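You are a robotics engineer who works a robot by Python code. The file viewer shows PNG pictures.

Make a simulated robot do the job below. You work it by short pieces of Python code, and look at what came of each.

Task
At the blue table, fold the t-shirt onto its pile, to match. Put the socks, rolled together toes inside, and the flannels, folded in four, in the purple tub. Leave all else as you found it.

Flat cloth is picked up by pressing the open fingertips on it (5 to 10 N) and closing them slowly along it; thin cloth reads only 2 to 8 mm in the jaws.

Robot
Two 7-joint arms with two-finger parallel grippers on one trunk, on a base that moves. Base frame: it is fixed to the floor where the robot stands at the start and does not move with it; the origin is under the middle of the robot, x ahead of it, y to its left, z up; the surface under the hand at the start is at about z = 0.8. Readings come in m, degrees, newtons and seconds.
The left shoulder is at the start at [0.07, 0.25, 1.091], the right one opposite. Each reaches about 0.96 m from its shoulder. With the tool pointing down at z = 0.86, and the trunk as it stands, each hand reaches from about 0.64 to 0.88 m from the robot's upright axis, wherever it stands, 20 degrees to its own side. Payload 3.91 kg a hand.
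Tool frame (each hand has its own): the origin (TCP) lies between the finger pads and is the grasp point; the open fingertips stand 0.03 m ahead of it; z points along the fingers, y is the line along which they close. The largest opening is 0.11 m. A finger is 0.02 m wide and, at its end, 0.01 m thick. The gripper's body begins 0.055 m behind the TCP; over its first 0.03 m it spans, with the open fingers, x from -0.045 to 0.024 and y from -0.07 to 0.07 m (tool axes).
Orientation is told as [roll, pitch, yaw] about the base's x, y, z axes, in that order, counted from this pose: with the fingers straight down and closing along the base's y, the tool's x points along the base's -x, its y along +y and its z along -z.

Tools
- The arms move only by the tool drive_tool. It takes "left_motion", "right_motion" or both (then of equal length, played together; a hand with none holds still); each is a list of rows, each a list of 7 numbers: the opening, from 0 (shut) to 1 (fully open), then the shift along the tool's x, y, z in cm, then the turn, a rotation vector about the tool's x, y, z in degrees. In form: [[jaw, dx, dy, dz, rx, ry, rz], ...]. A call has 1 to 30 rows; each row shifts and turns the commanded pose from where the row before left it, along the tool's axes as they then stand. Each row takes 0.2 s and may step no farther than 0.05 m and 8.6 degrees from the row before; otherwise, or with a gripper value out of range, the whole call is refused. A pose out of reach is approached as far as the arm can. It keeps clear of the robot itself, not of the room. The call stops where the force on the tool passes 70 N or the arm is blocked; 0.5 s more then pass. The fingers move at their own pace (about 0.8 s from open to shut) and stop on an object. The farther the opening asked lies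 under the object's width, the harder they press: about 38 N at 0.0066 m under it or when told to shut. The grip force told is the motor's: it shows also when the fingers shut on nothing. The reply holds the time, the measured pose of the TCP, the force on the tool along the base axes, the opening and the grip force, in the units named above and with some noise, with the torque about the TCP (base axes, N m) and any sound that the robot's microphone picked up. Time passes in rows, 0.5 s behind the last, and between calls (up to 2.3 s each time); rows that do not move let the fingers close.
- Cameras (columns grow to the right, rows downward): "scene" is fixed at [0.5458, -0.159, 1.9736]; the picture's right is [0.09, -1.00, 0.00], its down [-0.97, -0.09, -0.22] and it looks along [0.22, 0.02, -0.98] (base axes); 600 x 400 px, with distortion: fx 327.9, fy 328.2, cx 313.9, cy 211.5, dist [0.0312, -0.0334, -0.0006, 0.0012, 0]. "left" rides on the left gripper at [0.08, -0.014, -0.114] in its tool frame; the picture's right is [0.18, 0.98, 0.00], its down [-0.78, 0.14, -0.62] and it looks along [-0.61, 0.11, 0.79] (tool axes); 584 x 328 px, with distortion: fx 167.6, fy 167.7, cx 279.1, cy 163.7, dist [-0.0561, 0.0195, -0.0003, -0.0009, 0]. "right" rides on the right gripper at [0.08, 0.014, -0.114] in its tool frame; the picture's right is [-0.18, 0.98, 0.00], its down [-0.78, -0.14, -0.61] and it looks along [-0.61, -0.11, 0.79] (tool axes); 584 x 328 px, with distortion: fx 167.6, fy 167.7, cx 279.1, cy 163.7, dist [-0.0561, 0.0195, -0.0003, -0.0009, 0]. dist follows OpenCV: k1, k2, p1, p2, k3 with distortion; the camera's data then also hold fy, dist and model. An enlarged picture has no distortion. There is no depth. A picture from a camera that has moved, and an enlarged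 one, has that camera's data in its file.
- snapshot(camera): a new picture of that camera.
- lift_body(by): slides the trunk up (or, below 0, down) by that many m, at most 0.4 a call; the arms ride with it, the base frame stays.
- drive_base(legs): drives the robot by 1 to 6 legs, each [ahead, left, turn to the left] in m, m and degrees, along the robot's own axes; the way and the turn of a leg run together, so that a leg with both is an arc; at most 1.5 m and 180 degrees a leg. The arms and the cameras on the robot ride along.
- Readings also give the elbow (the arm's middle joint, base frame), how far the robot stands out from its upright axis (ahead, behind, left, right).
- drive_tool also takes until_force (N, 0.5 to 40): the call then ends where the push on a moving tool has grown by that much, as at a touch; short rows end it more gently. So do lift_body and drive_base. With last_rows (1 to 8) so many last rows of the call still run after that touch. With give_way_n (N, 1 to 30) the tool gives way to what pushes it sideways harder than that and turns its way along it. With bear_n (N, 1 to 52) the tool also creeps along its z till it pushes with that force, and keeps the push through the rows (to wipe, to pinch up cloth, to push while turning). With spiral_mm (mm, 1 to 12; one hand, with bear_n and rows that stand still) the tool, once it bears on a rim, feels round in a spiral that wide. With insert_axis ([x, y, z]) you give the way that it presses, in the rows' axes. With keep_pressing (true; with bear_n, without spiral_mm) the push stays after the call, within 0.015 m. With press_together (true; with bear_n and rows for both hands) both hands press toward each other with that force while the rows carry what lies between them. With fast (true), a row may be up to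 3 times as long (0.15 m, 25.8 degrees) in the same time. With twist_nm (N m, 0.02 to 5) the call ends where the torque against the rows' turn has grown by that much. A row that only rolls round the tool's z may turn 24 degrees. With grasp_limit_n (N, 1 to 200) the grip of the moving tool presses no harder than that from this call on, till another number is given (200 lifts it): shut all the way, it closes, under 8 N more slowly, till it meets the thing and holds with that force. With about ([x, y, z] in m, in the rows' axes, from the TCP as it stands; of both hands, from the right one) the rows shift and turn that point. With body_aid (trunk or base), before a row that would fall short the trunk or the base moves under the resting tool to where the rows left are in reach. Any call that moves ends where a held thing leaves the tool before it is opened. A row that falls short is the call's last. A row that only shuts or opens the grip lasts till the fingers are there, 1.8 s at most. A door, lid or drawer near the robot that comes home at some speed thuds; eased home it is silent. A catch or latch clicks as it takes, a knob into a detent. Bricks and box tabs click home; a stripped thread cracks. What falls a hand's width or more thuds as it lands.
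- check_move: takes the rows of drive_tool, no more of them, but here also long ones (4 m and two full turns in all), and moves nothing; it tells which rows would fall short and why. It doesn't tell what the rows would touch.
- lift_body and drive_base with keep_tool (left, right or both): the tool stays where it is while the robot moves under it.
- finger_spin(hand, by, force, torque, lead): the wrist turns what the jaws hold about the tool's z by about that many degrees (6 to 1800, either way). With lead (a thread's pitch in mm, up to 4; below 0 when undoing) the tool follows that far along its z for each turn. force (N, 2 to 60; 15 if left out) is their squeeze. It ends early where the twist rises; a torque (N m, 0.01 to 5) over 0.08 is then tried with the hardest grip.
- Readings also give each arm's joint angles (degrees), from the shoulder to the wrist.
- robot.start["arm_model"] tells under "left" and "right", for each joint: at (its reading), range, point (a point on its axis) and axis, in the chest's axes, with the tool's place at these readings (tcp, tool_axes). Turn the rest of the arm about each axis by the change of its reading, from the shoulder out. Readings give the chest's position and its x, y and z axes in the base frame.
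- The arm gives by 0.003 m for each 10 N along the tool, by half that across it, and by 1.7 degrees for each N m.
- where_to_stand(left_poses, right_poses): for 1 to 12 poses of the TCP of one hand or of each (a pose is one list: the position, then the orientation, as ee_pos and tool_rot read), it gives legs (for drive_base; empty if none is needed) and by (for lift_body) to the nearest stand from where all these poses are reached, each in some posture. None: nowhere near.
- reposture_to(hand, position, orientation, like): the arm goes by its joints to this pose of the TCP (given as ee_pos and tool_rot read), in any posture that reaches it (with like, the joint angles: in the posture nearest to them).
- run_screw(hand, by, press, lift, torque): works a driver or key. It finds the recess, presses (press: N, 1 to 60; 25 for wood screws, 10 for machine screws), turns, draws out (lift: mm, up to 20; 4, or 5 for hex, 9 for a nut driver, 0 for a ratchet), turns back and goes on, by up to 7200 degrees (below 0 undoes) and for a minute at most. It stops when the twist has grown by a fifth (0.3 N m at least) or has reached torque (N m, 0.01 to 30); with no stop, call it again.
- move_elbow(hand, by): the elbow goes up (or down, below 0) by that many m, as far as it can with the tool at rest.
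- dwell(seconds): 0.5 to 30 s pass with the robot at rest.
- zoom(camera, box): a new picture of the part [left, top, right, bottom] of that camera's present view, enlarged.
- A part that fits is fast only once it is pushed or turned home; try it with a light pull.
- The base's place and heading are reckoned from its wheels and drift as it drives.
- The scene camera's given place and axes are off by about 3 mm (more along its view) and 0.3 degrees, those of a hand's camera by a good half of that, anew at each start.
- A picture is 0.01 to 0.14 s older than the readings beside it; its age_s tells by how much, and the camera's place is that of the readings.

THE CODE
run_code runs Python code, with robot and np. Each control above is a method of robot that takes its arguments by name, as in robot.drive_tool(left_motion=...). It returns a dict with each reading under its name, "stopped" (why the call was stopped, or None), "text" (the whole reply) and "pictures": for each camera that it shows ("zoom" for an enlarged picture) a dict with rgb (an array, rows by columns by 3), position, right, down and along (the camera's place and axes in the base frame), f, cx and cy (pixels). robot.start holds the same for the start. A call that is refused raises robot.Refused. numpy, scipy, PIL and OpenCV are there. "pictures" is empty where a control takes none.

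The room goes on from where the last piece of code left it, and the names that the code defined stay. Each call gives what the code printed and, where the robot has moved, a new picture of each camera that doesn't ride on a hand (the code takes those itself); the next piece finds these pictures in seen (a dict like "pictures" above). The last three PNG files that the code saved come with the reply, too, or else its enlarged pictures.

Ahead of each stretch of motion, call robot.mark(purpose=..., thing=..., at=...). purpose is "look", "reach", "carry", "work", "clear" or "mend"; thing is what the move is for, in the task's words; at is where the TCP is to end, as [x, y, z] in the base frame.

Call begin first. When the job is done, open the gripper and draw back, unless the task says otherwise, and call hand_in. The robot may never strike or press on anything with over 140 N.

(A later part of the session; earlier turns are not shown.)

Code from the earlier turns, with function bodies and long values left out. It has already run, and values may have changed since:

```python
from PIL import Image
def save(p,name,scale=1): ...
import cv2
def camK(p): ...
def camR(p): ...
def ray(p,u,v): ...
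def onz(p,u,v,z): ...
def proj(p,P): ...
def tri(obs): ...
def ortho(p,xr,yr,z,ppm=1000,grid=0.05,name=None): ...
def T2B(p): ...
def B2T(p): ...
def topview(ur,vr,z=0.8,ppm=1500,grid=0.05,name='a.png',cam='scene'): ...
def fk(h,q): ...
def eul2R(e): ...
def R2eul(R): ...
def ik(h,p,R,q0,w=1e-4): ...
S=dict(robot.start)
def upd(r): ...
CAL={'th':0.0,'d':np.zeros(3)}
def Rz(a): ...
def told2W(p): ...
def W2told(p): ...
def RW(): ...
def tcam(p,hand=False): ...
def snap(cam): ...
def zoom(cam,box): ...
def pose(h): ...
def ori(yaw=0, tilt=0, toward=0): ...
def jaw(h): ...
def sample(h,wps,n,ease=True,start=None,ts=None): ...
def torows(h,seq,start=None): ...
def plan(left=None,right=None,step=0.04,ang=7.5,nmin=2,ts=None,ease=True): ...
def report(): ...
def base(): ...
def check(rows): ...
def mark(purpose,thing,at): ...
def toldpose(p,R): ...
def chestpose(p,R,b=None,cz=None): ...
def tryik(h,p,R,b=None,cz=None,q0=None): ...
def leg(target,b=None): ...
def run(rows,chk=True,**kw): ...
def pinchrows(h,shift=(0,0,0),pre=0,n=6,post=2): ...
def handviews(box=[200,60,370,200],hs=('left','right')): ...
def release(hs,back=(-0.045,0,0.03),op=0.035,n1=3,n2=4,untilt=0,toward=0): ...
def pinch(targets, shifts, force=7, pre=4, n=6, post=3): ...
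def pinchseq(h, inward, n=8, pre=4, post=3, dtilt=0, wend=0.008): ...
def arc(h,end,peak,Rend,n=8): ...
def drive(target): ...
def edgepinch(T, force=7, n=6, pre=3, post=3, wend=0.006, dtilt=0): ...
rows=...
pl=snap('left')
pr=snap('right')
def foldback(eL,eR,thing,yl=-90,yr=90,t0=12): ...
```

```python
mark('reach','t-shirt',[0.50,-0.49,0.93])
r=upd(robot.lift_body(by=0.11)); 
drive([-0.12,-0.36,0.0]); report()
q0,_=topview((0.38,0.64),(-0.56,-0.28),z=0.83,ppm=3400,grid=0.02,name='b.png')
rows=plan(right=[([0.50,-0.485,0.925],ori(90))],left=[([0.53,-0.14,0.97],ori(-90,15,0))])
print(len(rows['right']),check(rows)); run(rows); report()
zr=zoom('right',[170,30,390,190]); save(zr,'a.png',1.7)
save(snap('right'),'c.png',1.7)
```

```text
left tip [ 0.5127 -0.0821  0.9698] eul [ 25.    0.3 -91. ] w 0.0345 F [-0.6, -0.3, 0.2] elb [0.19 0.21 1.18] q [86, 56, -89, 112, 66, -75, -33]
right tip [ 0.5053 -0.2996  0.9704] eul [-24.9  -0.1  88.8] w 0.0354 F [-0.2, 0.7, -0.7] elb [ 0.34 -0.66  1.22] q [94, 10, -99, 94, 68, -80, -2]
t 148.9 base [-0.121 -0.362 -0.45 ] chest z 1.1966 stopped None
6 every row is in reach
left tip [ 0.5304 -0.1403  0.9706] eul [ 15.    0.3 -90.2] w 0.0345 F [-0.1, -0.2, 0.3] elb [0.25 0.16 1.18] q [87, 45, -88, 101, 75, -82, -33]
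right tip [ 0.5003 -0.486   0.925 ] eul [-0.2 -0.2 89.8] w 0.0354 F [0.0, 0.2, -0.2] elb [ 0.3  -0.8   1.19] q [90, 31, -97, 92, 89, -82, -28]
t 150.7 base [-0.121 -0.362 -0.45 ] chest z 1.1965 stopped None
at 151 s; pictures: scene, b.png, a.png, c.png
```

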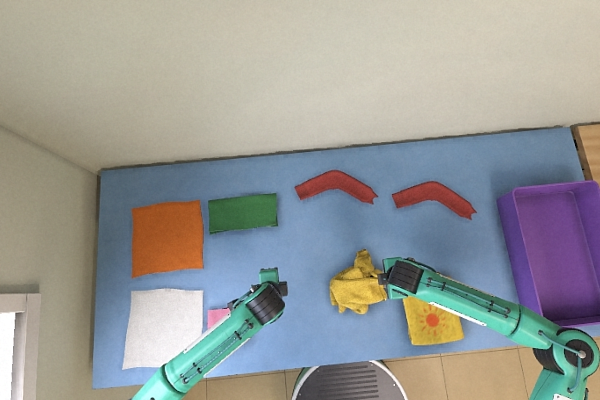

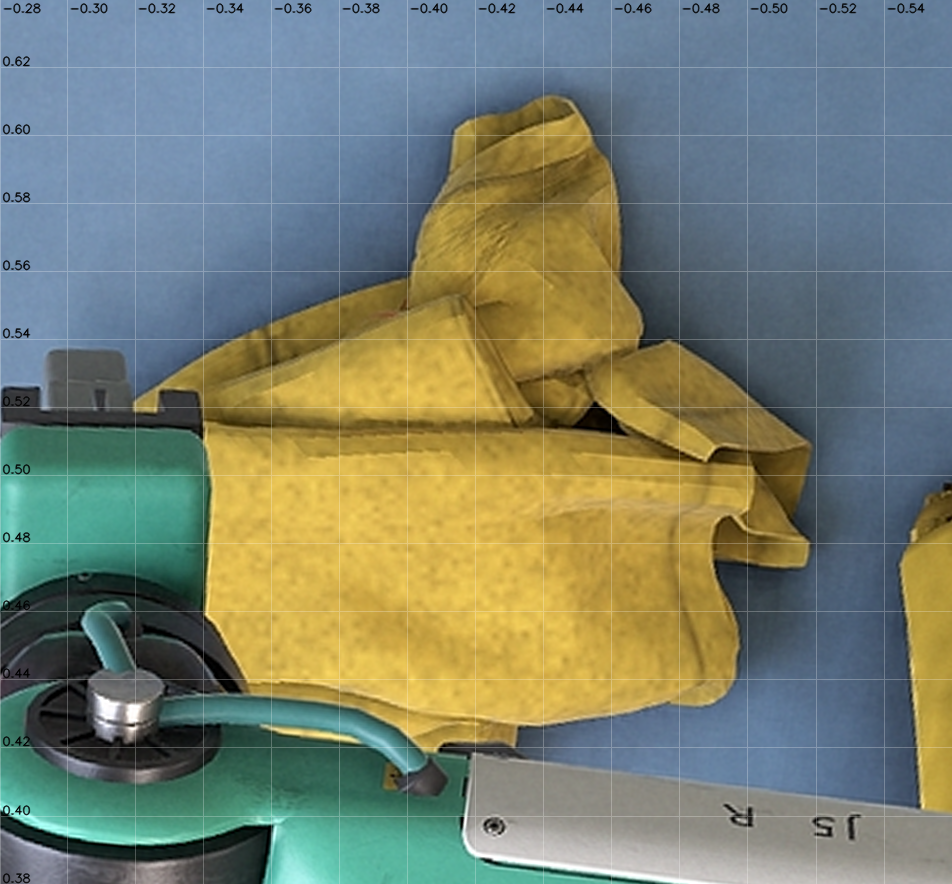

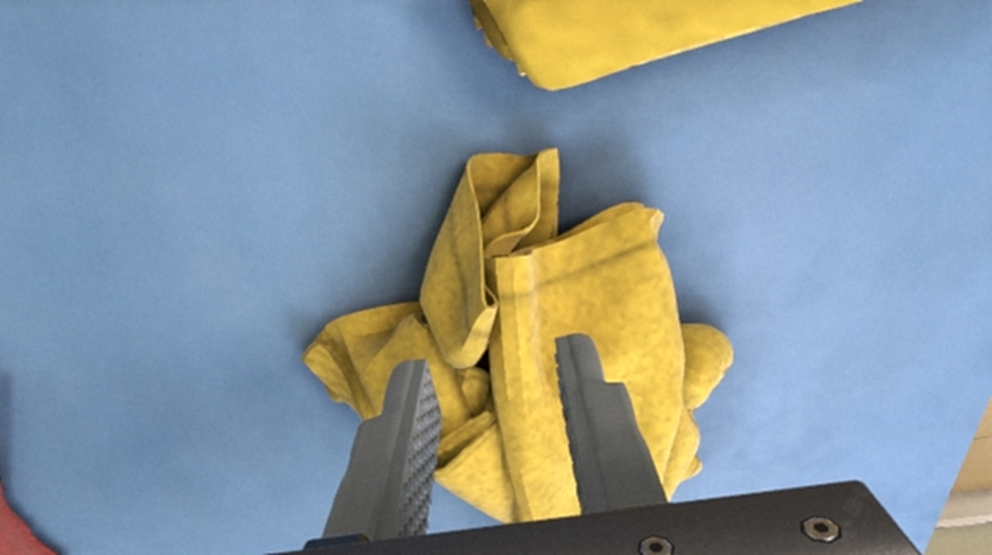

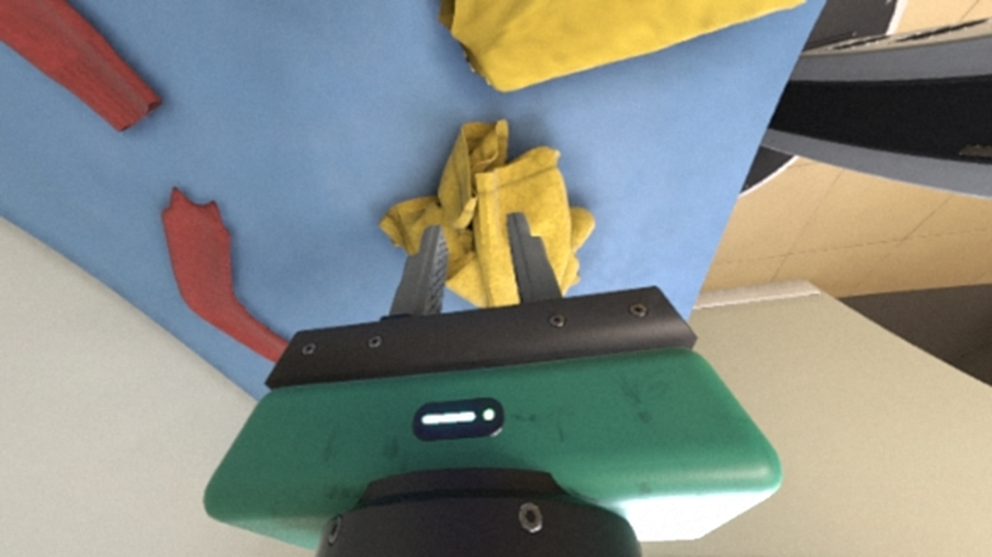

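```python
pr=snap('right')
for nm,px in(('cuffB near',(161,103)),('cuffB far',(122,131)),('toeA1',(175,187)),('toeA2',(214,201))): print(nm,onz(pr,px[0]/1.7,px[1]/1.7,0.802).round(4))
qs,raw=topview((0.66,0.94),(-0.9,-0.2),z=0.802,ppm=1800,grid=0.02,name='a.png')
def sp(u,v,z=0.83): 
    uv=proj(q0,[[u,v,z]])[0]; return (q0,uv[0],uv[1])
for nm,s,h in(('c1 far',(0.5025,-0.5015),(493,256)),('c1 near',(0.489,-0.5005),(530,254)),('c2 tip',(0.5045,-0.4875),(497,305)),('c2 fold',(0.530,-0.4535),(452,366)),('hem far',(0.509,-0.518),(468,157)),('hem low',(0.474,-0.5175),(557,149)),('near right',(0.434,-0.491),(662,212)),('sleeve',(0.5525,-0.415),(434,473))):
    X,e=tri([sp(*s),(zr,h[0]/1.7,h[1]/1.7)]); print(nm,X.round(4),np.round(e,4))
save(zoom('right',[250,60,340,150]),'b.png',1.7)
```

```text
cuffB near [ 0.7443 -0.5875  0.802 ]
cuffB far [ 0.7951 -0.5756  0.802 ]
toeA1 [ 0.7922 -0.5257  0.802 ]
toeA2 [ 0.7647 -0.5058  0.802 ]
c1 far [ 0.5004 -0.4975  0.8478] [0.0021 0.0021]
c1 near [ 0.4868 -0.4962  0.8501] [0.0025 0.0025]
c2 tip [ 0.5021 -0.4818  0.8572] [0.0024 0.0024]
c2 fold [ 0.5277 -0.4511  0.8413] [0.002 0.002]
hem far [ 0.5066 -0.5249  0.7981] [0.0024 0.0024]
hem low [ 0.4704 -0.5223  0.8103] [0.0029 0.0029]
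near right [ 0.431  -0.4935  0.8224] [0.0025 0.0025]
sleeve [ 0.547  -0.4094  0.8627] [0.0042 0.0042]
at 151 s; pictures: a.png, b.png
```

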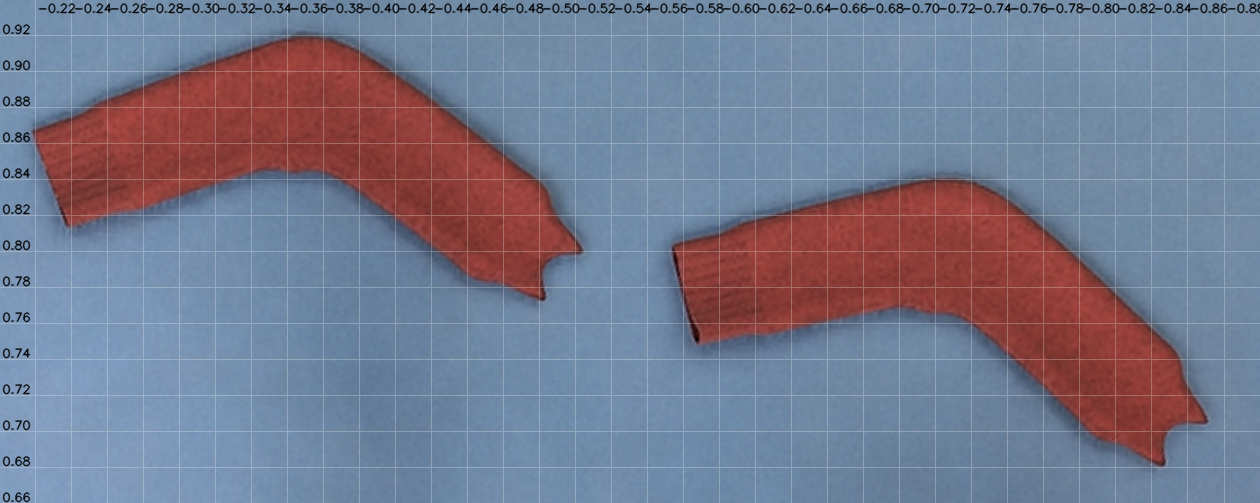

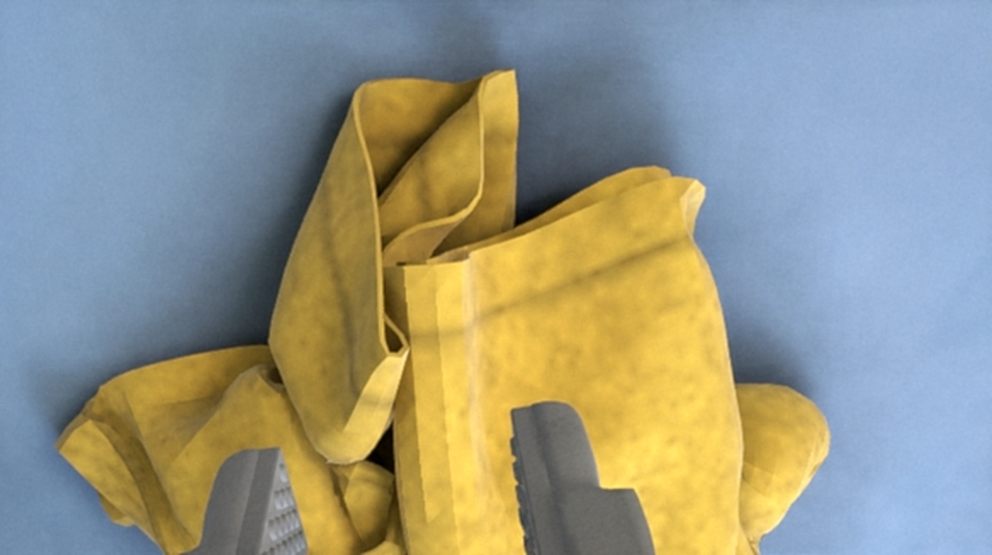

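```python
CAL['d']=CAL['d']+np.array([0.008,0.001,0])
for yw in(0,180):
    qq,e,el=tryik('right',[0.487,-0.475,0.842],ori(yw,45,90),q0=S['right_joint angles']); print(yw,qq.round(),round(e,4),el.round(2))
mark('reach','t-shirt',[0.487,-0.475,0.842])
rows=plan(right=[([0.492,-0.515,0.905],ori(150,30,90)),([0.487,-0.53,0.865],ori(180,45,90),0.032/0.11)])
print(len(rows['right']),check(rows)); run(rows); report()
zr2=zoom('right',[200,50,380,180]); save(zr2,'a.png',1.7)
q1,_=topview((0.42,0.56),(-0.56,-0.42),z=0.84,ppm=5500,grid=0.01,name='b.png')
```

```text
0 [ 71.  45. -92.  91. 117. -46.  26.] 0.0 [ 0.23 -0.88  1.1 ]
180 [  58.   44.  -73.   91.  105.  -56. -149.] 0.0 [ 0.21 -0.88  1.04]
18 every row is in reach
left tip [ 0.5382 -0.1402  0.9708] eul [ 15.1   0.4 -90.2] w 0.0345 F [-0.5, -0.1, 0.0] elb [0.26 0.16 1.18] q [87, 45, -88, 101, 75, -82, -33]
right tip [ 0.4859 -0.5299  0.8654] eul [ -44.8   -0.3 -179.6] w 0.0325 F [-1.0, 1.2, 0.0] elb [ 0.2  -0.91  1.08] q [64, 51, -78, 93, 113, -56, -154]
t 155.3 base [-0.113 -0.361 -0.45 ] chest z 1.1958 stopped None
at 155 s; pictures: scene, a.png, b.png
```

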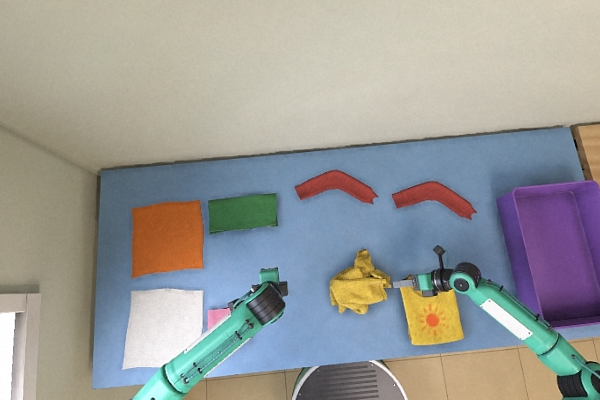

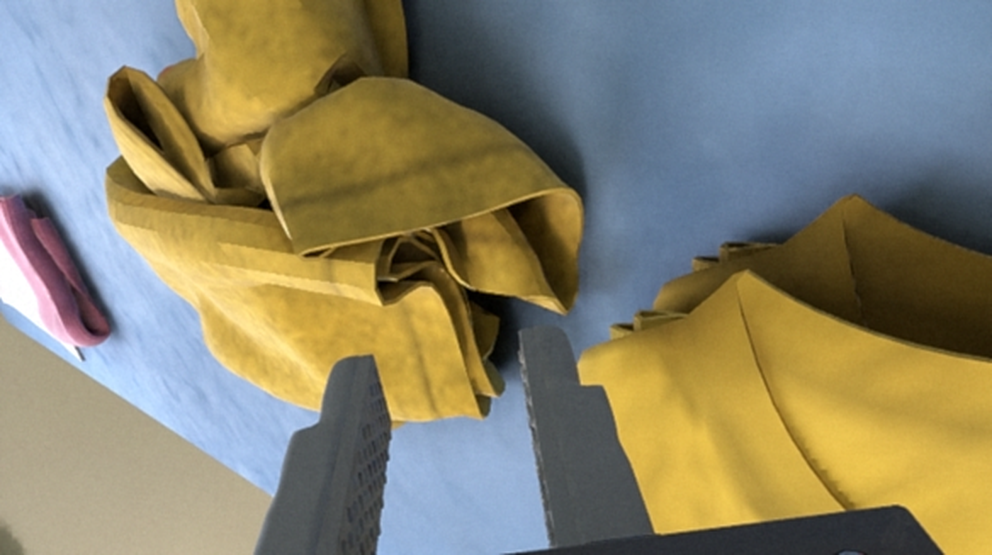

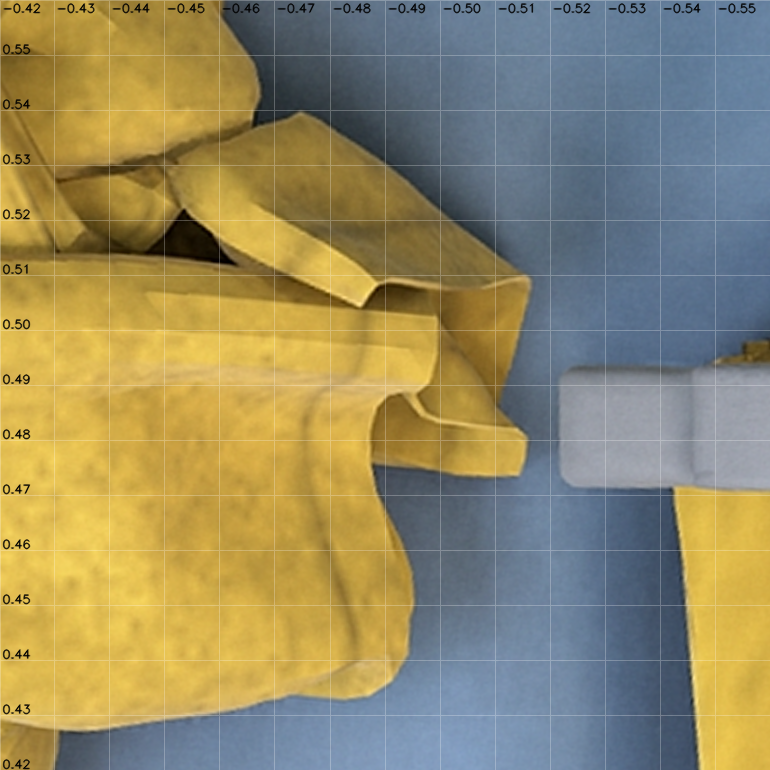

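```python
zr3=zoom('right',[255,90,315,145]); save(zr3,'a.png',1.8)
save(snap('left'),'b.png',1.7)
```

```text
at 155 s; pictures: a.png, b.png
```

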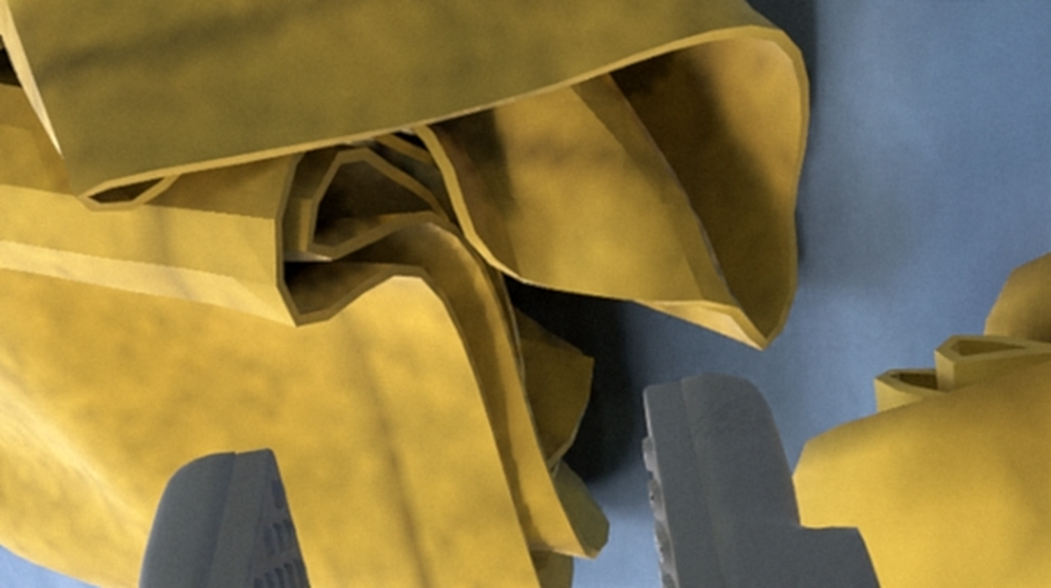

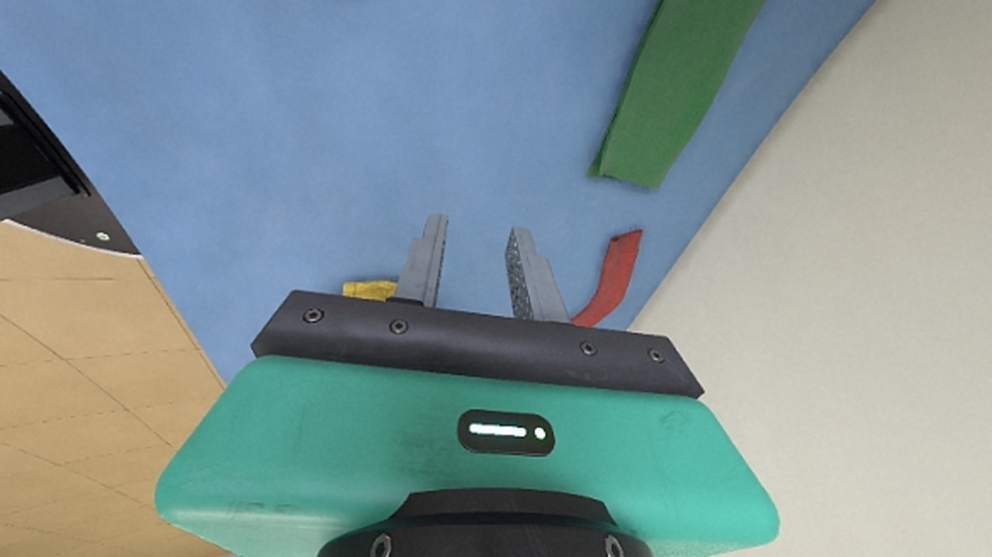

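```python
for nm,s,h in(('s1 tip',(0.5525,-0.415),(125,68)),('s1 low',(0.517,-0.437),(212,192)),('c2 tip',(0.5045,-0.4875),(300,255)),('c2 V',(0.474,-0.5175),(565,312))):
    X,e=tri([sp(*s),(zr2,h[0]/1.7,h[1]/1.7)]); print(nm,X.round(4),np.round(e,4))
mark('reach','t-shirt',[0.545,-0.40,0.85])
rows=plan(left=[([0.545,-0.33,0.95],ori(-72,12,-70)),([0.545,-0.39,0.905],ori(-66,12,-66),0.036/0.11)])
print(len(rows['left']),check(rows)); run(rows); report()
zl=zoom('left',[200,50,380,180]); save(zl,'a.png',1.7)
zr2=zoom('right',[150,30,330,160]); save(zr2,'b.png',1.7)
```

```text
s1 tip [ 0.553  -0.4108  0.86  ] [0.0018 0.0018]
s1 low [ 0.519  -0.4321  0.8581] [0.0023 0.0023]
c2 tip [ 0.5073 -0.4799  0.8632] [0.0029 0.0029]
c2 V [ 0.4752 -0.5213  0.8084] [0.0022 0.0022]
8 every row is in reach
left tip [ 0.5459 -0.3897  0.9058] eul [ -0.3 -12.4 -65.8] w 0.0345 F [-0.8, 0.0, -0.1] elb [ 0.34 -0.02  1.13] q [79, 16, -85, 80, 80, -78, -2]
right tip [ 0.4863 -0.53    0.8653] eul [ -44.9   -0.3 -179.6] w 0.0325 F [-1.2, 1.0, 0.3] elb [ 0.2  -0.91  1.08] q [64, 51, -79, 93, 113, -56, -154]
t 158.0 base [-0.113 -0.361 -0.45 ] chest z 1.1969 stopped None
at 158 s; pictures: scene, a.png, b.png
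```

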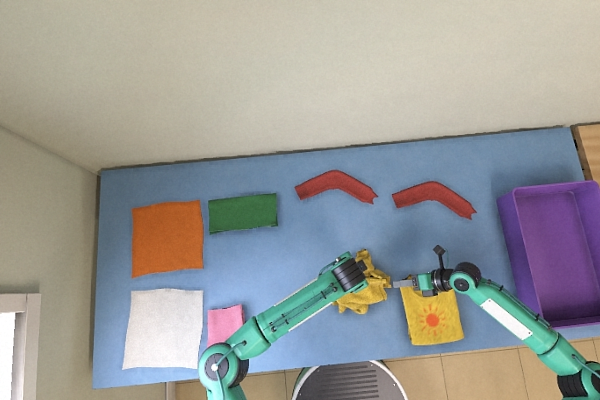

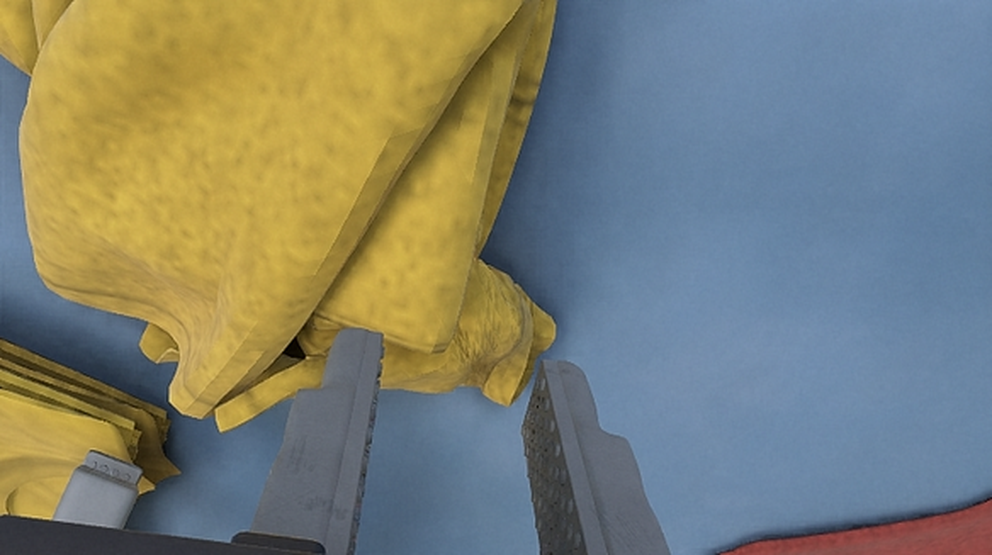

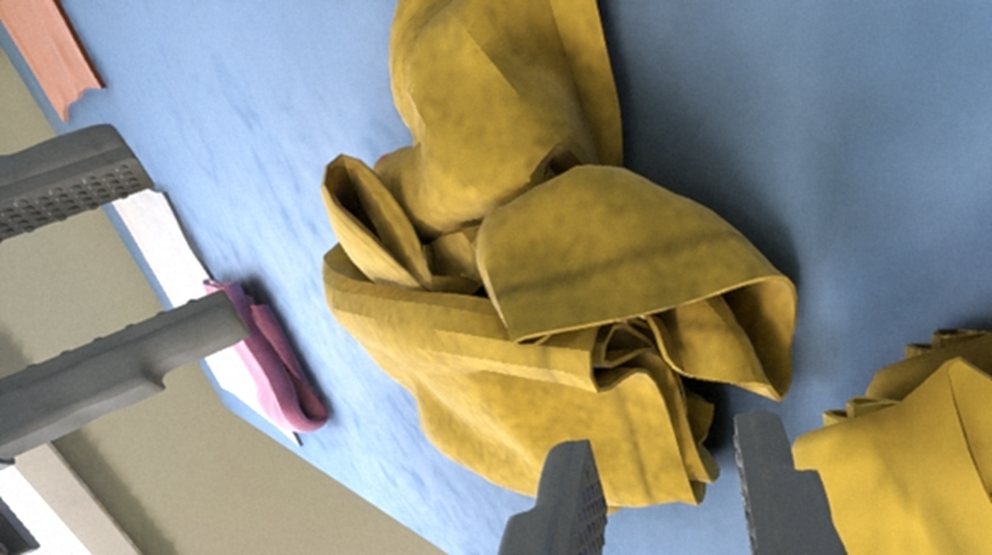

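```python
X,e=tri([(zl,440/1.7,350/1.7),(zr2,340/1.7,158/1.7)]); print(X,e)
run(plan(left=[([0.542,-0.398,0.875],ori(-66,12,-66)),([0.543,-0.404,0.843],)],step=0.015)); report()
save(zoom('left',[200,50,380,180]),'a.png',1.7)
save(zoom('right',[150,30,330,160]),'b.png',1.7)
```

```text
[ 0.55586503 -0.41353745  0.862401  ] [0.0010923917508072053, 0.0010923917508074022]
left tip [ 0.5427 -0.4036  0.8429] eul [ -0.1 -11.9 -65.9] w 0.0345 F [-0.2, -0.3, 0.7] elb [ 0.34 -0.04  1.1 ] q [75, 13, -88, 76, 77, -73, -2]
right tip [ 0.4864 -0.5301  0.8653] eul [ -44.9   -0.3 -179.6] w 0.0325 F [-1.2, 1.1, 0.1] elb [ 0.2  -0.91  1.08] q [64, 51, -79, 93, 113, -56, -154]
t 159.6 base [-0.113 -0.361 -0.45 ] chest z 1.197 stopped None
at 160 s; pictures: scene, a.png, b.png
```

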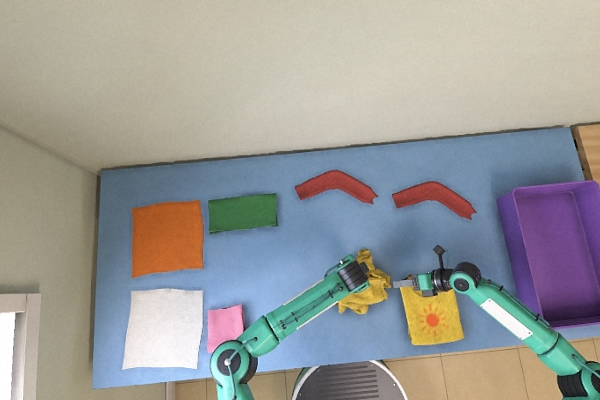

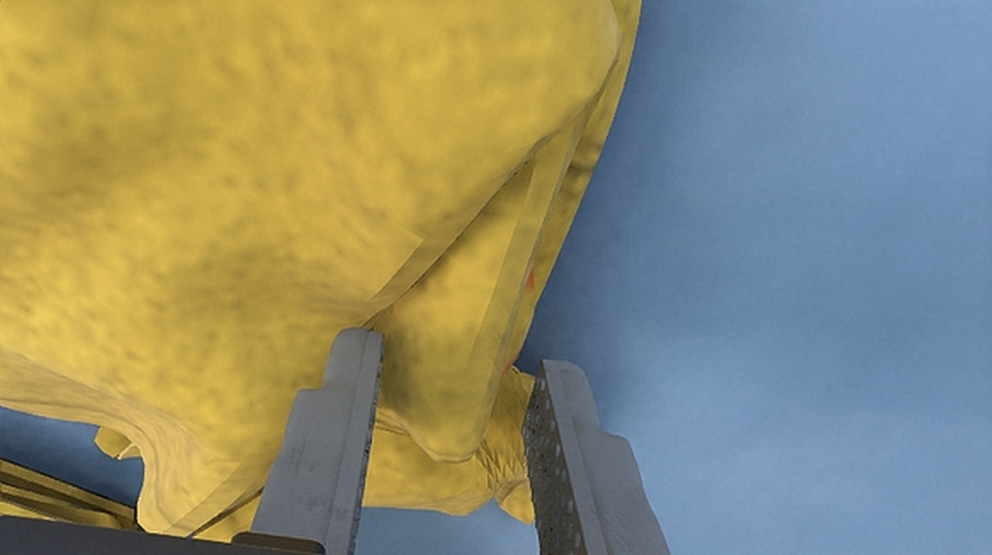

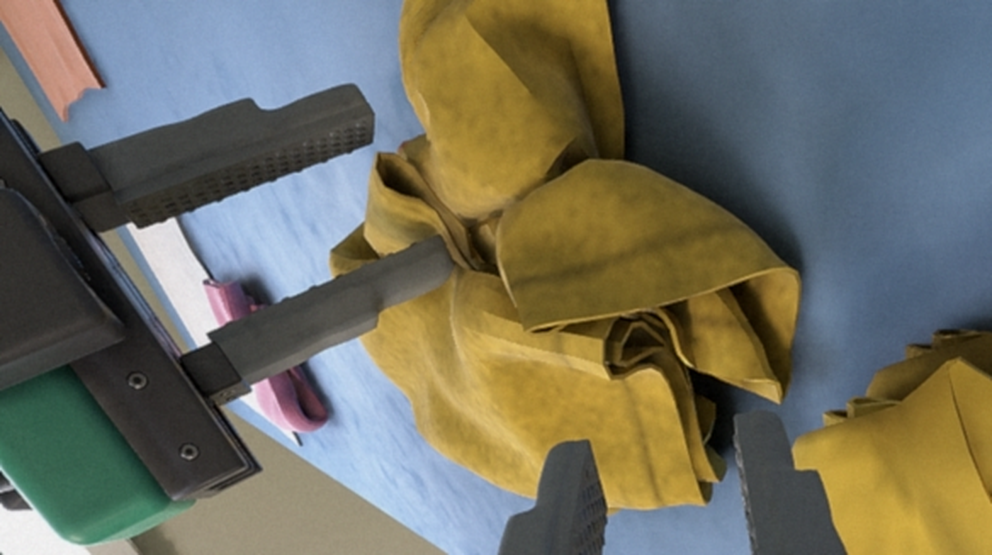

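```python
mark('work','t-shirt',[0.535,-0.40,0.90])
run({'left':pinchseq('left',204,n=5,pre=0,post=3,wend=0.008)},chk=False); report(); print(S['left_finger_force'])
run(plan(left=[([0.545,-0.385,0.91],)],step=0.02)); report()
save(zoom('left',[170,30,410,200]),'a.png',1.7)
save(zoom('right',[100,10,340,180]),'b.png',1.7)
```

```text
left tip [ 0.5303 -0.4095  0.8431] eul [  0.1 -11.7 -65.9] w 0.0041 F [-0.3, 0.4, 0.2] elb [ 0.34 -0.04  1.1 ] q [75, 13, -88, 78, 76, -73, 0]
right tip [ 0.4863 -0.53    0.8653] eul [ -44.9   -0.3 -179.6] w 0.0325 F [-1.3, 1.0, 0.3] elb [ 0.2  -0.91  1.08] q [64, 51, -79, 93, 113, -56, -154]
t 161.5 base [-0.113 -0.361 -0.45 ] chest z 1.197 stopped None
37.8
left tip [ 0.5448 -0.3846  0.9094] eul [  0.1 -11.7 -65.9] w 0.0041 F [-1.2, -0.3, -0.3] elb [ 0.34 -0.02  1.13] q [80, 16, -86, 80, 81, -78, -2]
right tip [ 0.4863 -0.5301  0.8653] eul [ -44.9   -0.3 -179.6] w 0.0325 F [-1.2, 1.1, 0.2] elb [ 0.2  -0.91  1.08] q [64, 51, -79, 93, 113, -56, -154]
t 163.0 base [-0.113 -0.361 -0.45 ] chest z 1.1969 stopped None
at 163 s; pictures: scene, a.png, b.png
```

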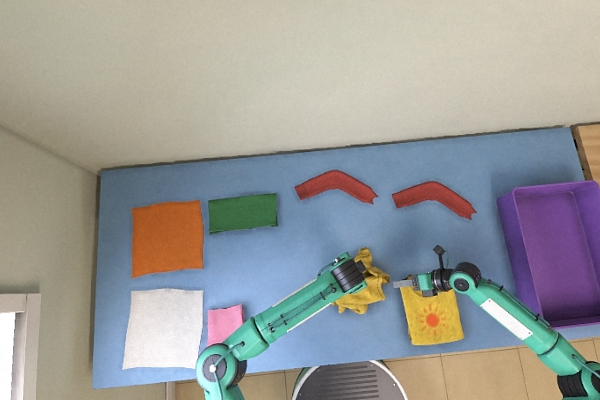

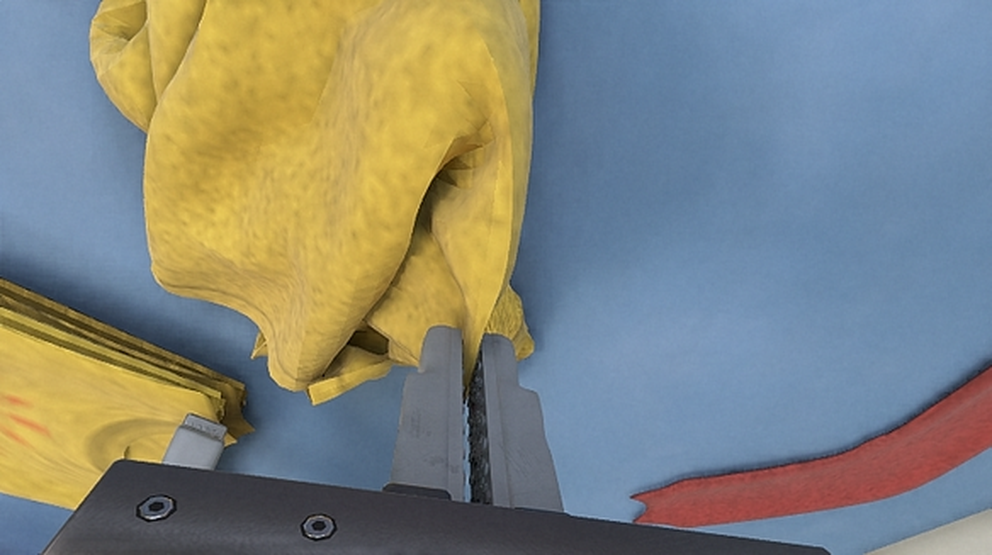

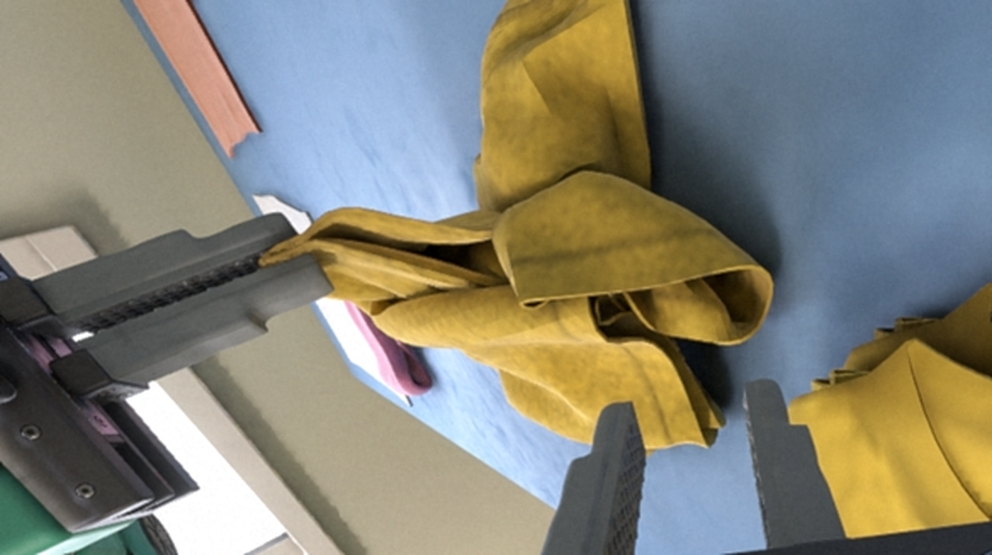

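```python
mark('work','t-shirt',[0.56,-0.27,1.33])
Lw=[([0.55,-0.36,1.05],ori(-70,15,-50)),([0.56,-0.30,1.22],ori(-75,28,-35)),([0.56,-0.27,1.34],ori(-80,42,-25))]
Rw=[([0.51,-0.56,0.92],ori(180,55,90)),([0.54,-0.58,1.0],ori(180,70,90)),([0.56,-0.58,1.05],ori(180,80,90))]
rows=plan(left=Lw,right=Rw,step=0.035,ts=[0.33,0.72,1])
print(len(rows['left']),check(rows)); run(rows); report()
def saverot(p,name,k,scale=1.7):
    im=Image.fromarray(np.rot90(np.asarray(p['rgb']).astype(np.uint8),k).copy()); im.resize((int(im.width*scale),int(im.height*scale)),Image.LANCZOS).save(name)
pr=snap('right'); saverot(pr,'a.png',-1)
pl=snap('left'); save(pl,'b.png',1.7)
save(zoom('scene',[250,210,430,340]),'c.png',1.5)
```

```text
18 every row is in reach
left tip [ 0.5584 -0.2689  1.3398] eul [ 36.5 -22.7 -87.6] w 0.0038 F [-1.1, -0.2, -0.1] elb [0.28 0.09 1.32] q [109, 32, -69, 92, 82, -86, -18]
right tip [ 0.5594 -0.5792  1.0496] eul [-80.1   0.3 180. ] w 0.0325 F [-1.9, 0.9, 0.6] elb [ 0.2  -0.87  1.01] q [50, 42, -36, 75, 132, -78, -164]
t 167.8 base [-0.113 -0.361 -0.45 ] chest z 1.1957 stopped None
at 169 s; pictures: scene, a.png, b.png, c.png
```

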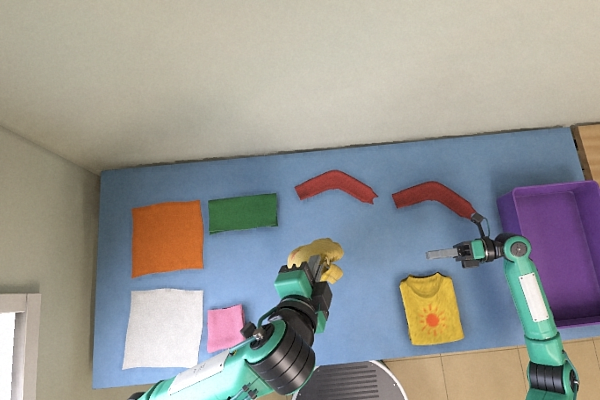

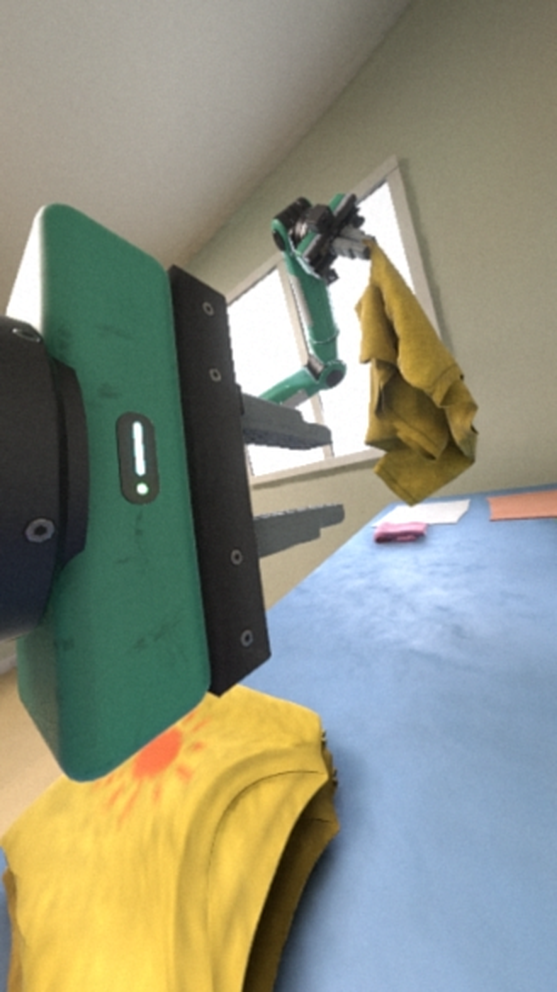

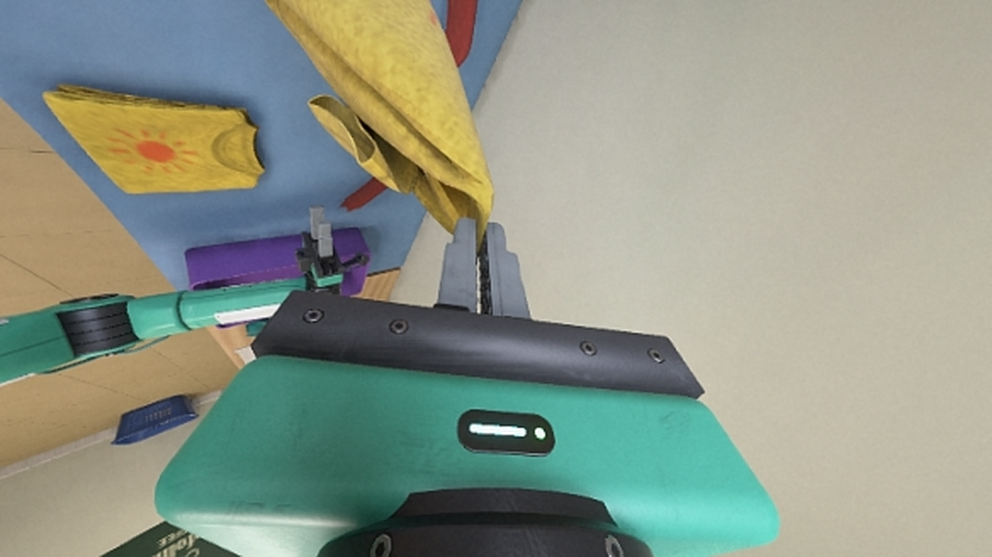

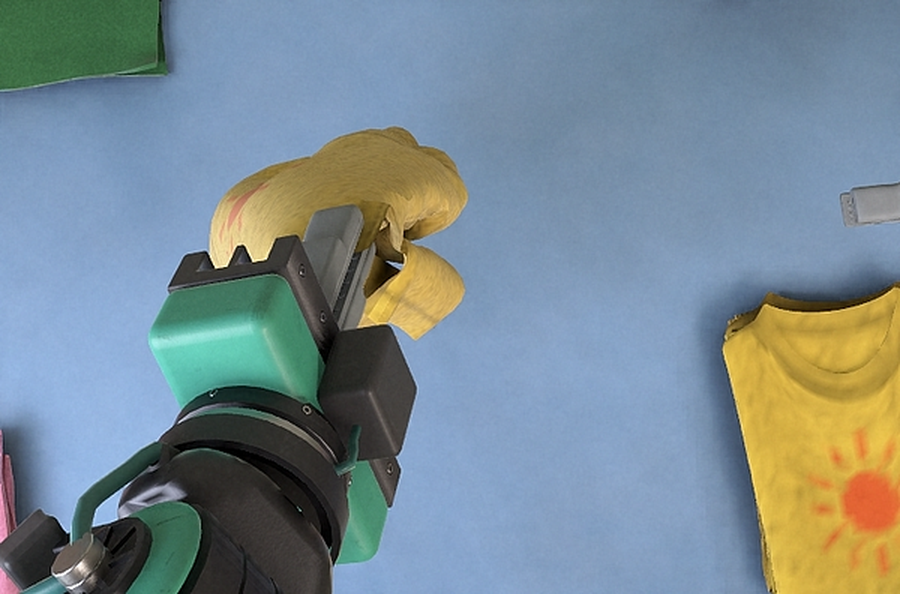

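```python
zr=zoom('right',[125,0,315,150]); saverot(zr,'a.png',-1,2.4)
zr_b=zoom('right',[195,35,305,125]); saverot(zr_b,'b.png',-1,2.2)
save(zoom('left',[140,0,330,150]),'c.png',1.7)
```

```text
at 169 s; pictures: a.png, b.png, c.png
```

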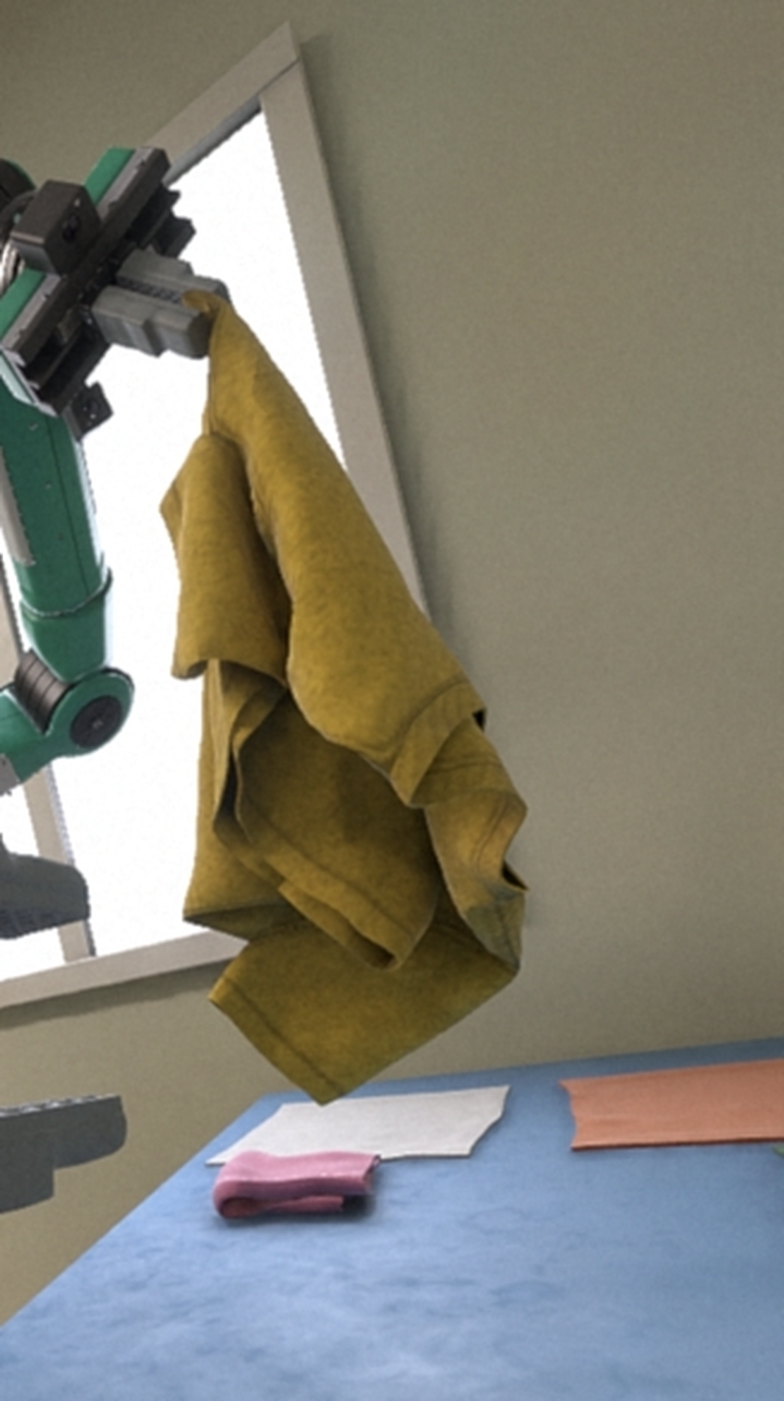

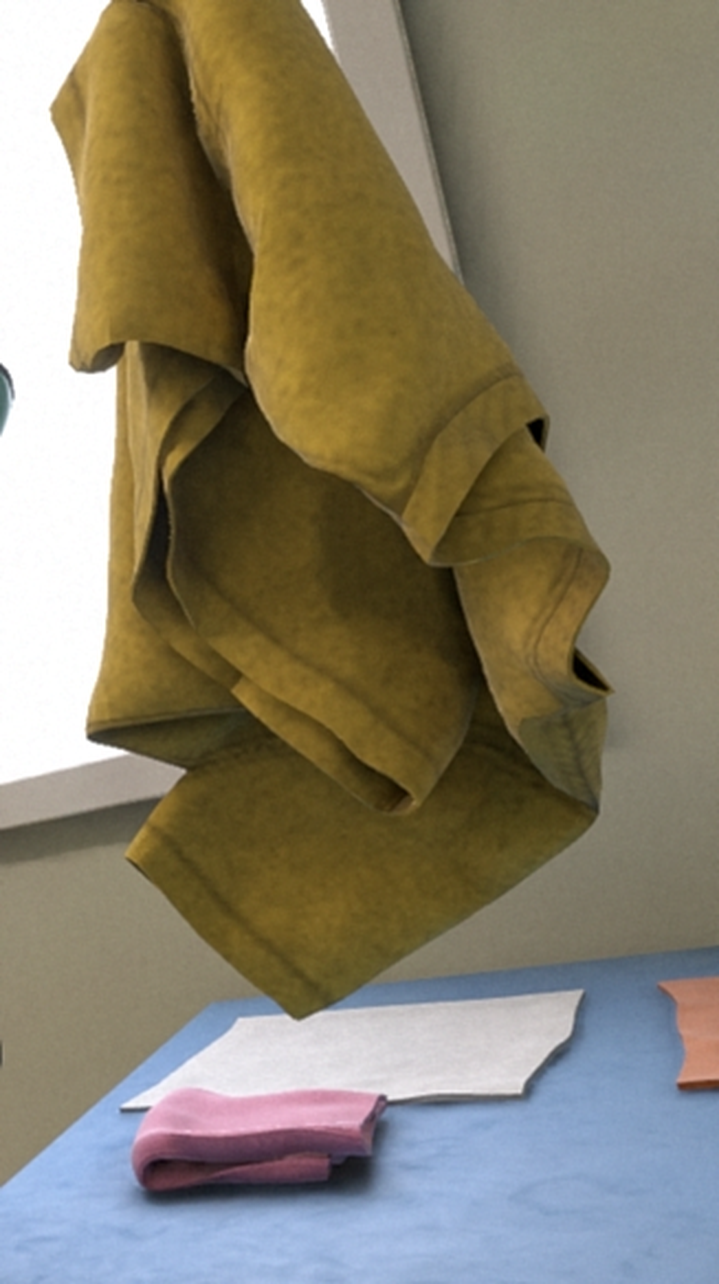

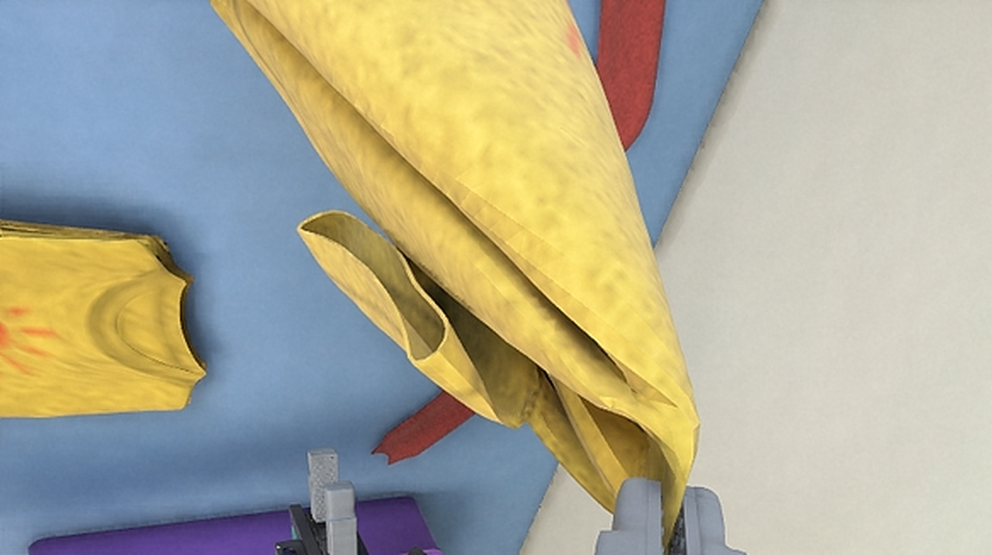

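```python
def unrot(p,x,y,scale,k=-1):
    H,W=p['rgb'].shape[:2]; x/=scale;y/=scale
    return (p,y,H-1-x) if k==-1 else (p,W-1-y,x)
zl=zoom('left',[140,0,330,150]); zs=zoom('scene',[280,225,360,295]); save(zs,'a.png',1.6)
for nm,l,r_ in(('cuff low',(300,228),(175,675)),('cuff up',(430,360),(163,500)),('armpit',(520,425),(210,435))):
    X,e=tri([(zl,l[0]/1.7,l[1]/1.7),unrot(zr,*r_,2.4)]); print(nm,X.round(4),np.round(e,4))
im=Image.open('a.png').convert('RGB'); im=np.array(im)
for i,(nm,r_) in enumerate((('cuff low',(175,675)),('sh',(287,685)),('sh2',(325,735)),('neck',(410,803)),('hem2',(395,965)),('sh R',(518,965)),('collar',(525,810)))):
    o,d=ray(*unrot(zr,*r_,2.4)); P=o+np.outer(np.linspace(0.3,0.55,2),d); uv=proj(zs,P)*1.6
    cv2.line(im,tuple(uv[0].astype(int)),tuple(uv[1].astype(int)),[(255,0,0),(0,255,0),(0,0,255),(255,255,255),(255,0,255),(0,0,0),(0,255,255)][i],1); print(nm,[(o+d*(v-o[1])/d[1]).round(3).tolist() for v in(-0.34,-0.30)])
Image.fromarray(im).save('b.png')
```

```text
cuff low [ 0.5147 -0.3057  1.1738] [0.0001 0.0001]
cuff up [ 0.5245 -0.2859  1.2614] [0.0024 0.0024]
armpit [ 0.555  -0.3038  1.2702] [0.003 0.003]
cuff low [[0.525, -0.34, 1.164], [0.513, -0.3, 1.175]]
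sh [[0.568, -0.34, 1.142], [0.56, -0.3, 1.151]]
sh2 [[0.577, -0.34, 1.118], [0.571, -0.3, 1.124]]
neck [[0.601, -0.34, 1.082], [0.597, -0.3, 1.084]]
hem2 [[0.583, -0.34, 1.021], [0.577, -0.3, 1.017]]
sh R [[0.623, -0.34, 1.012], [0.621, -0.3, 1.007]]
collar [[0.635, -0.34, 1.068], [0.635, -0.3, 1.069]]
at 169 s; pictures: a.png, b.png
```

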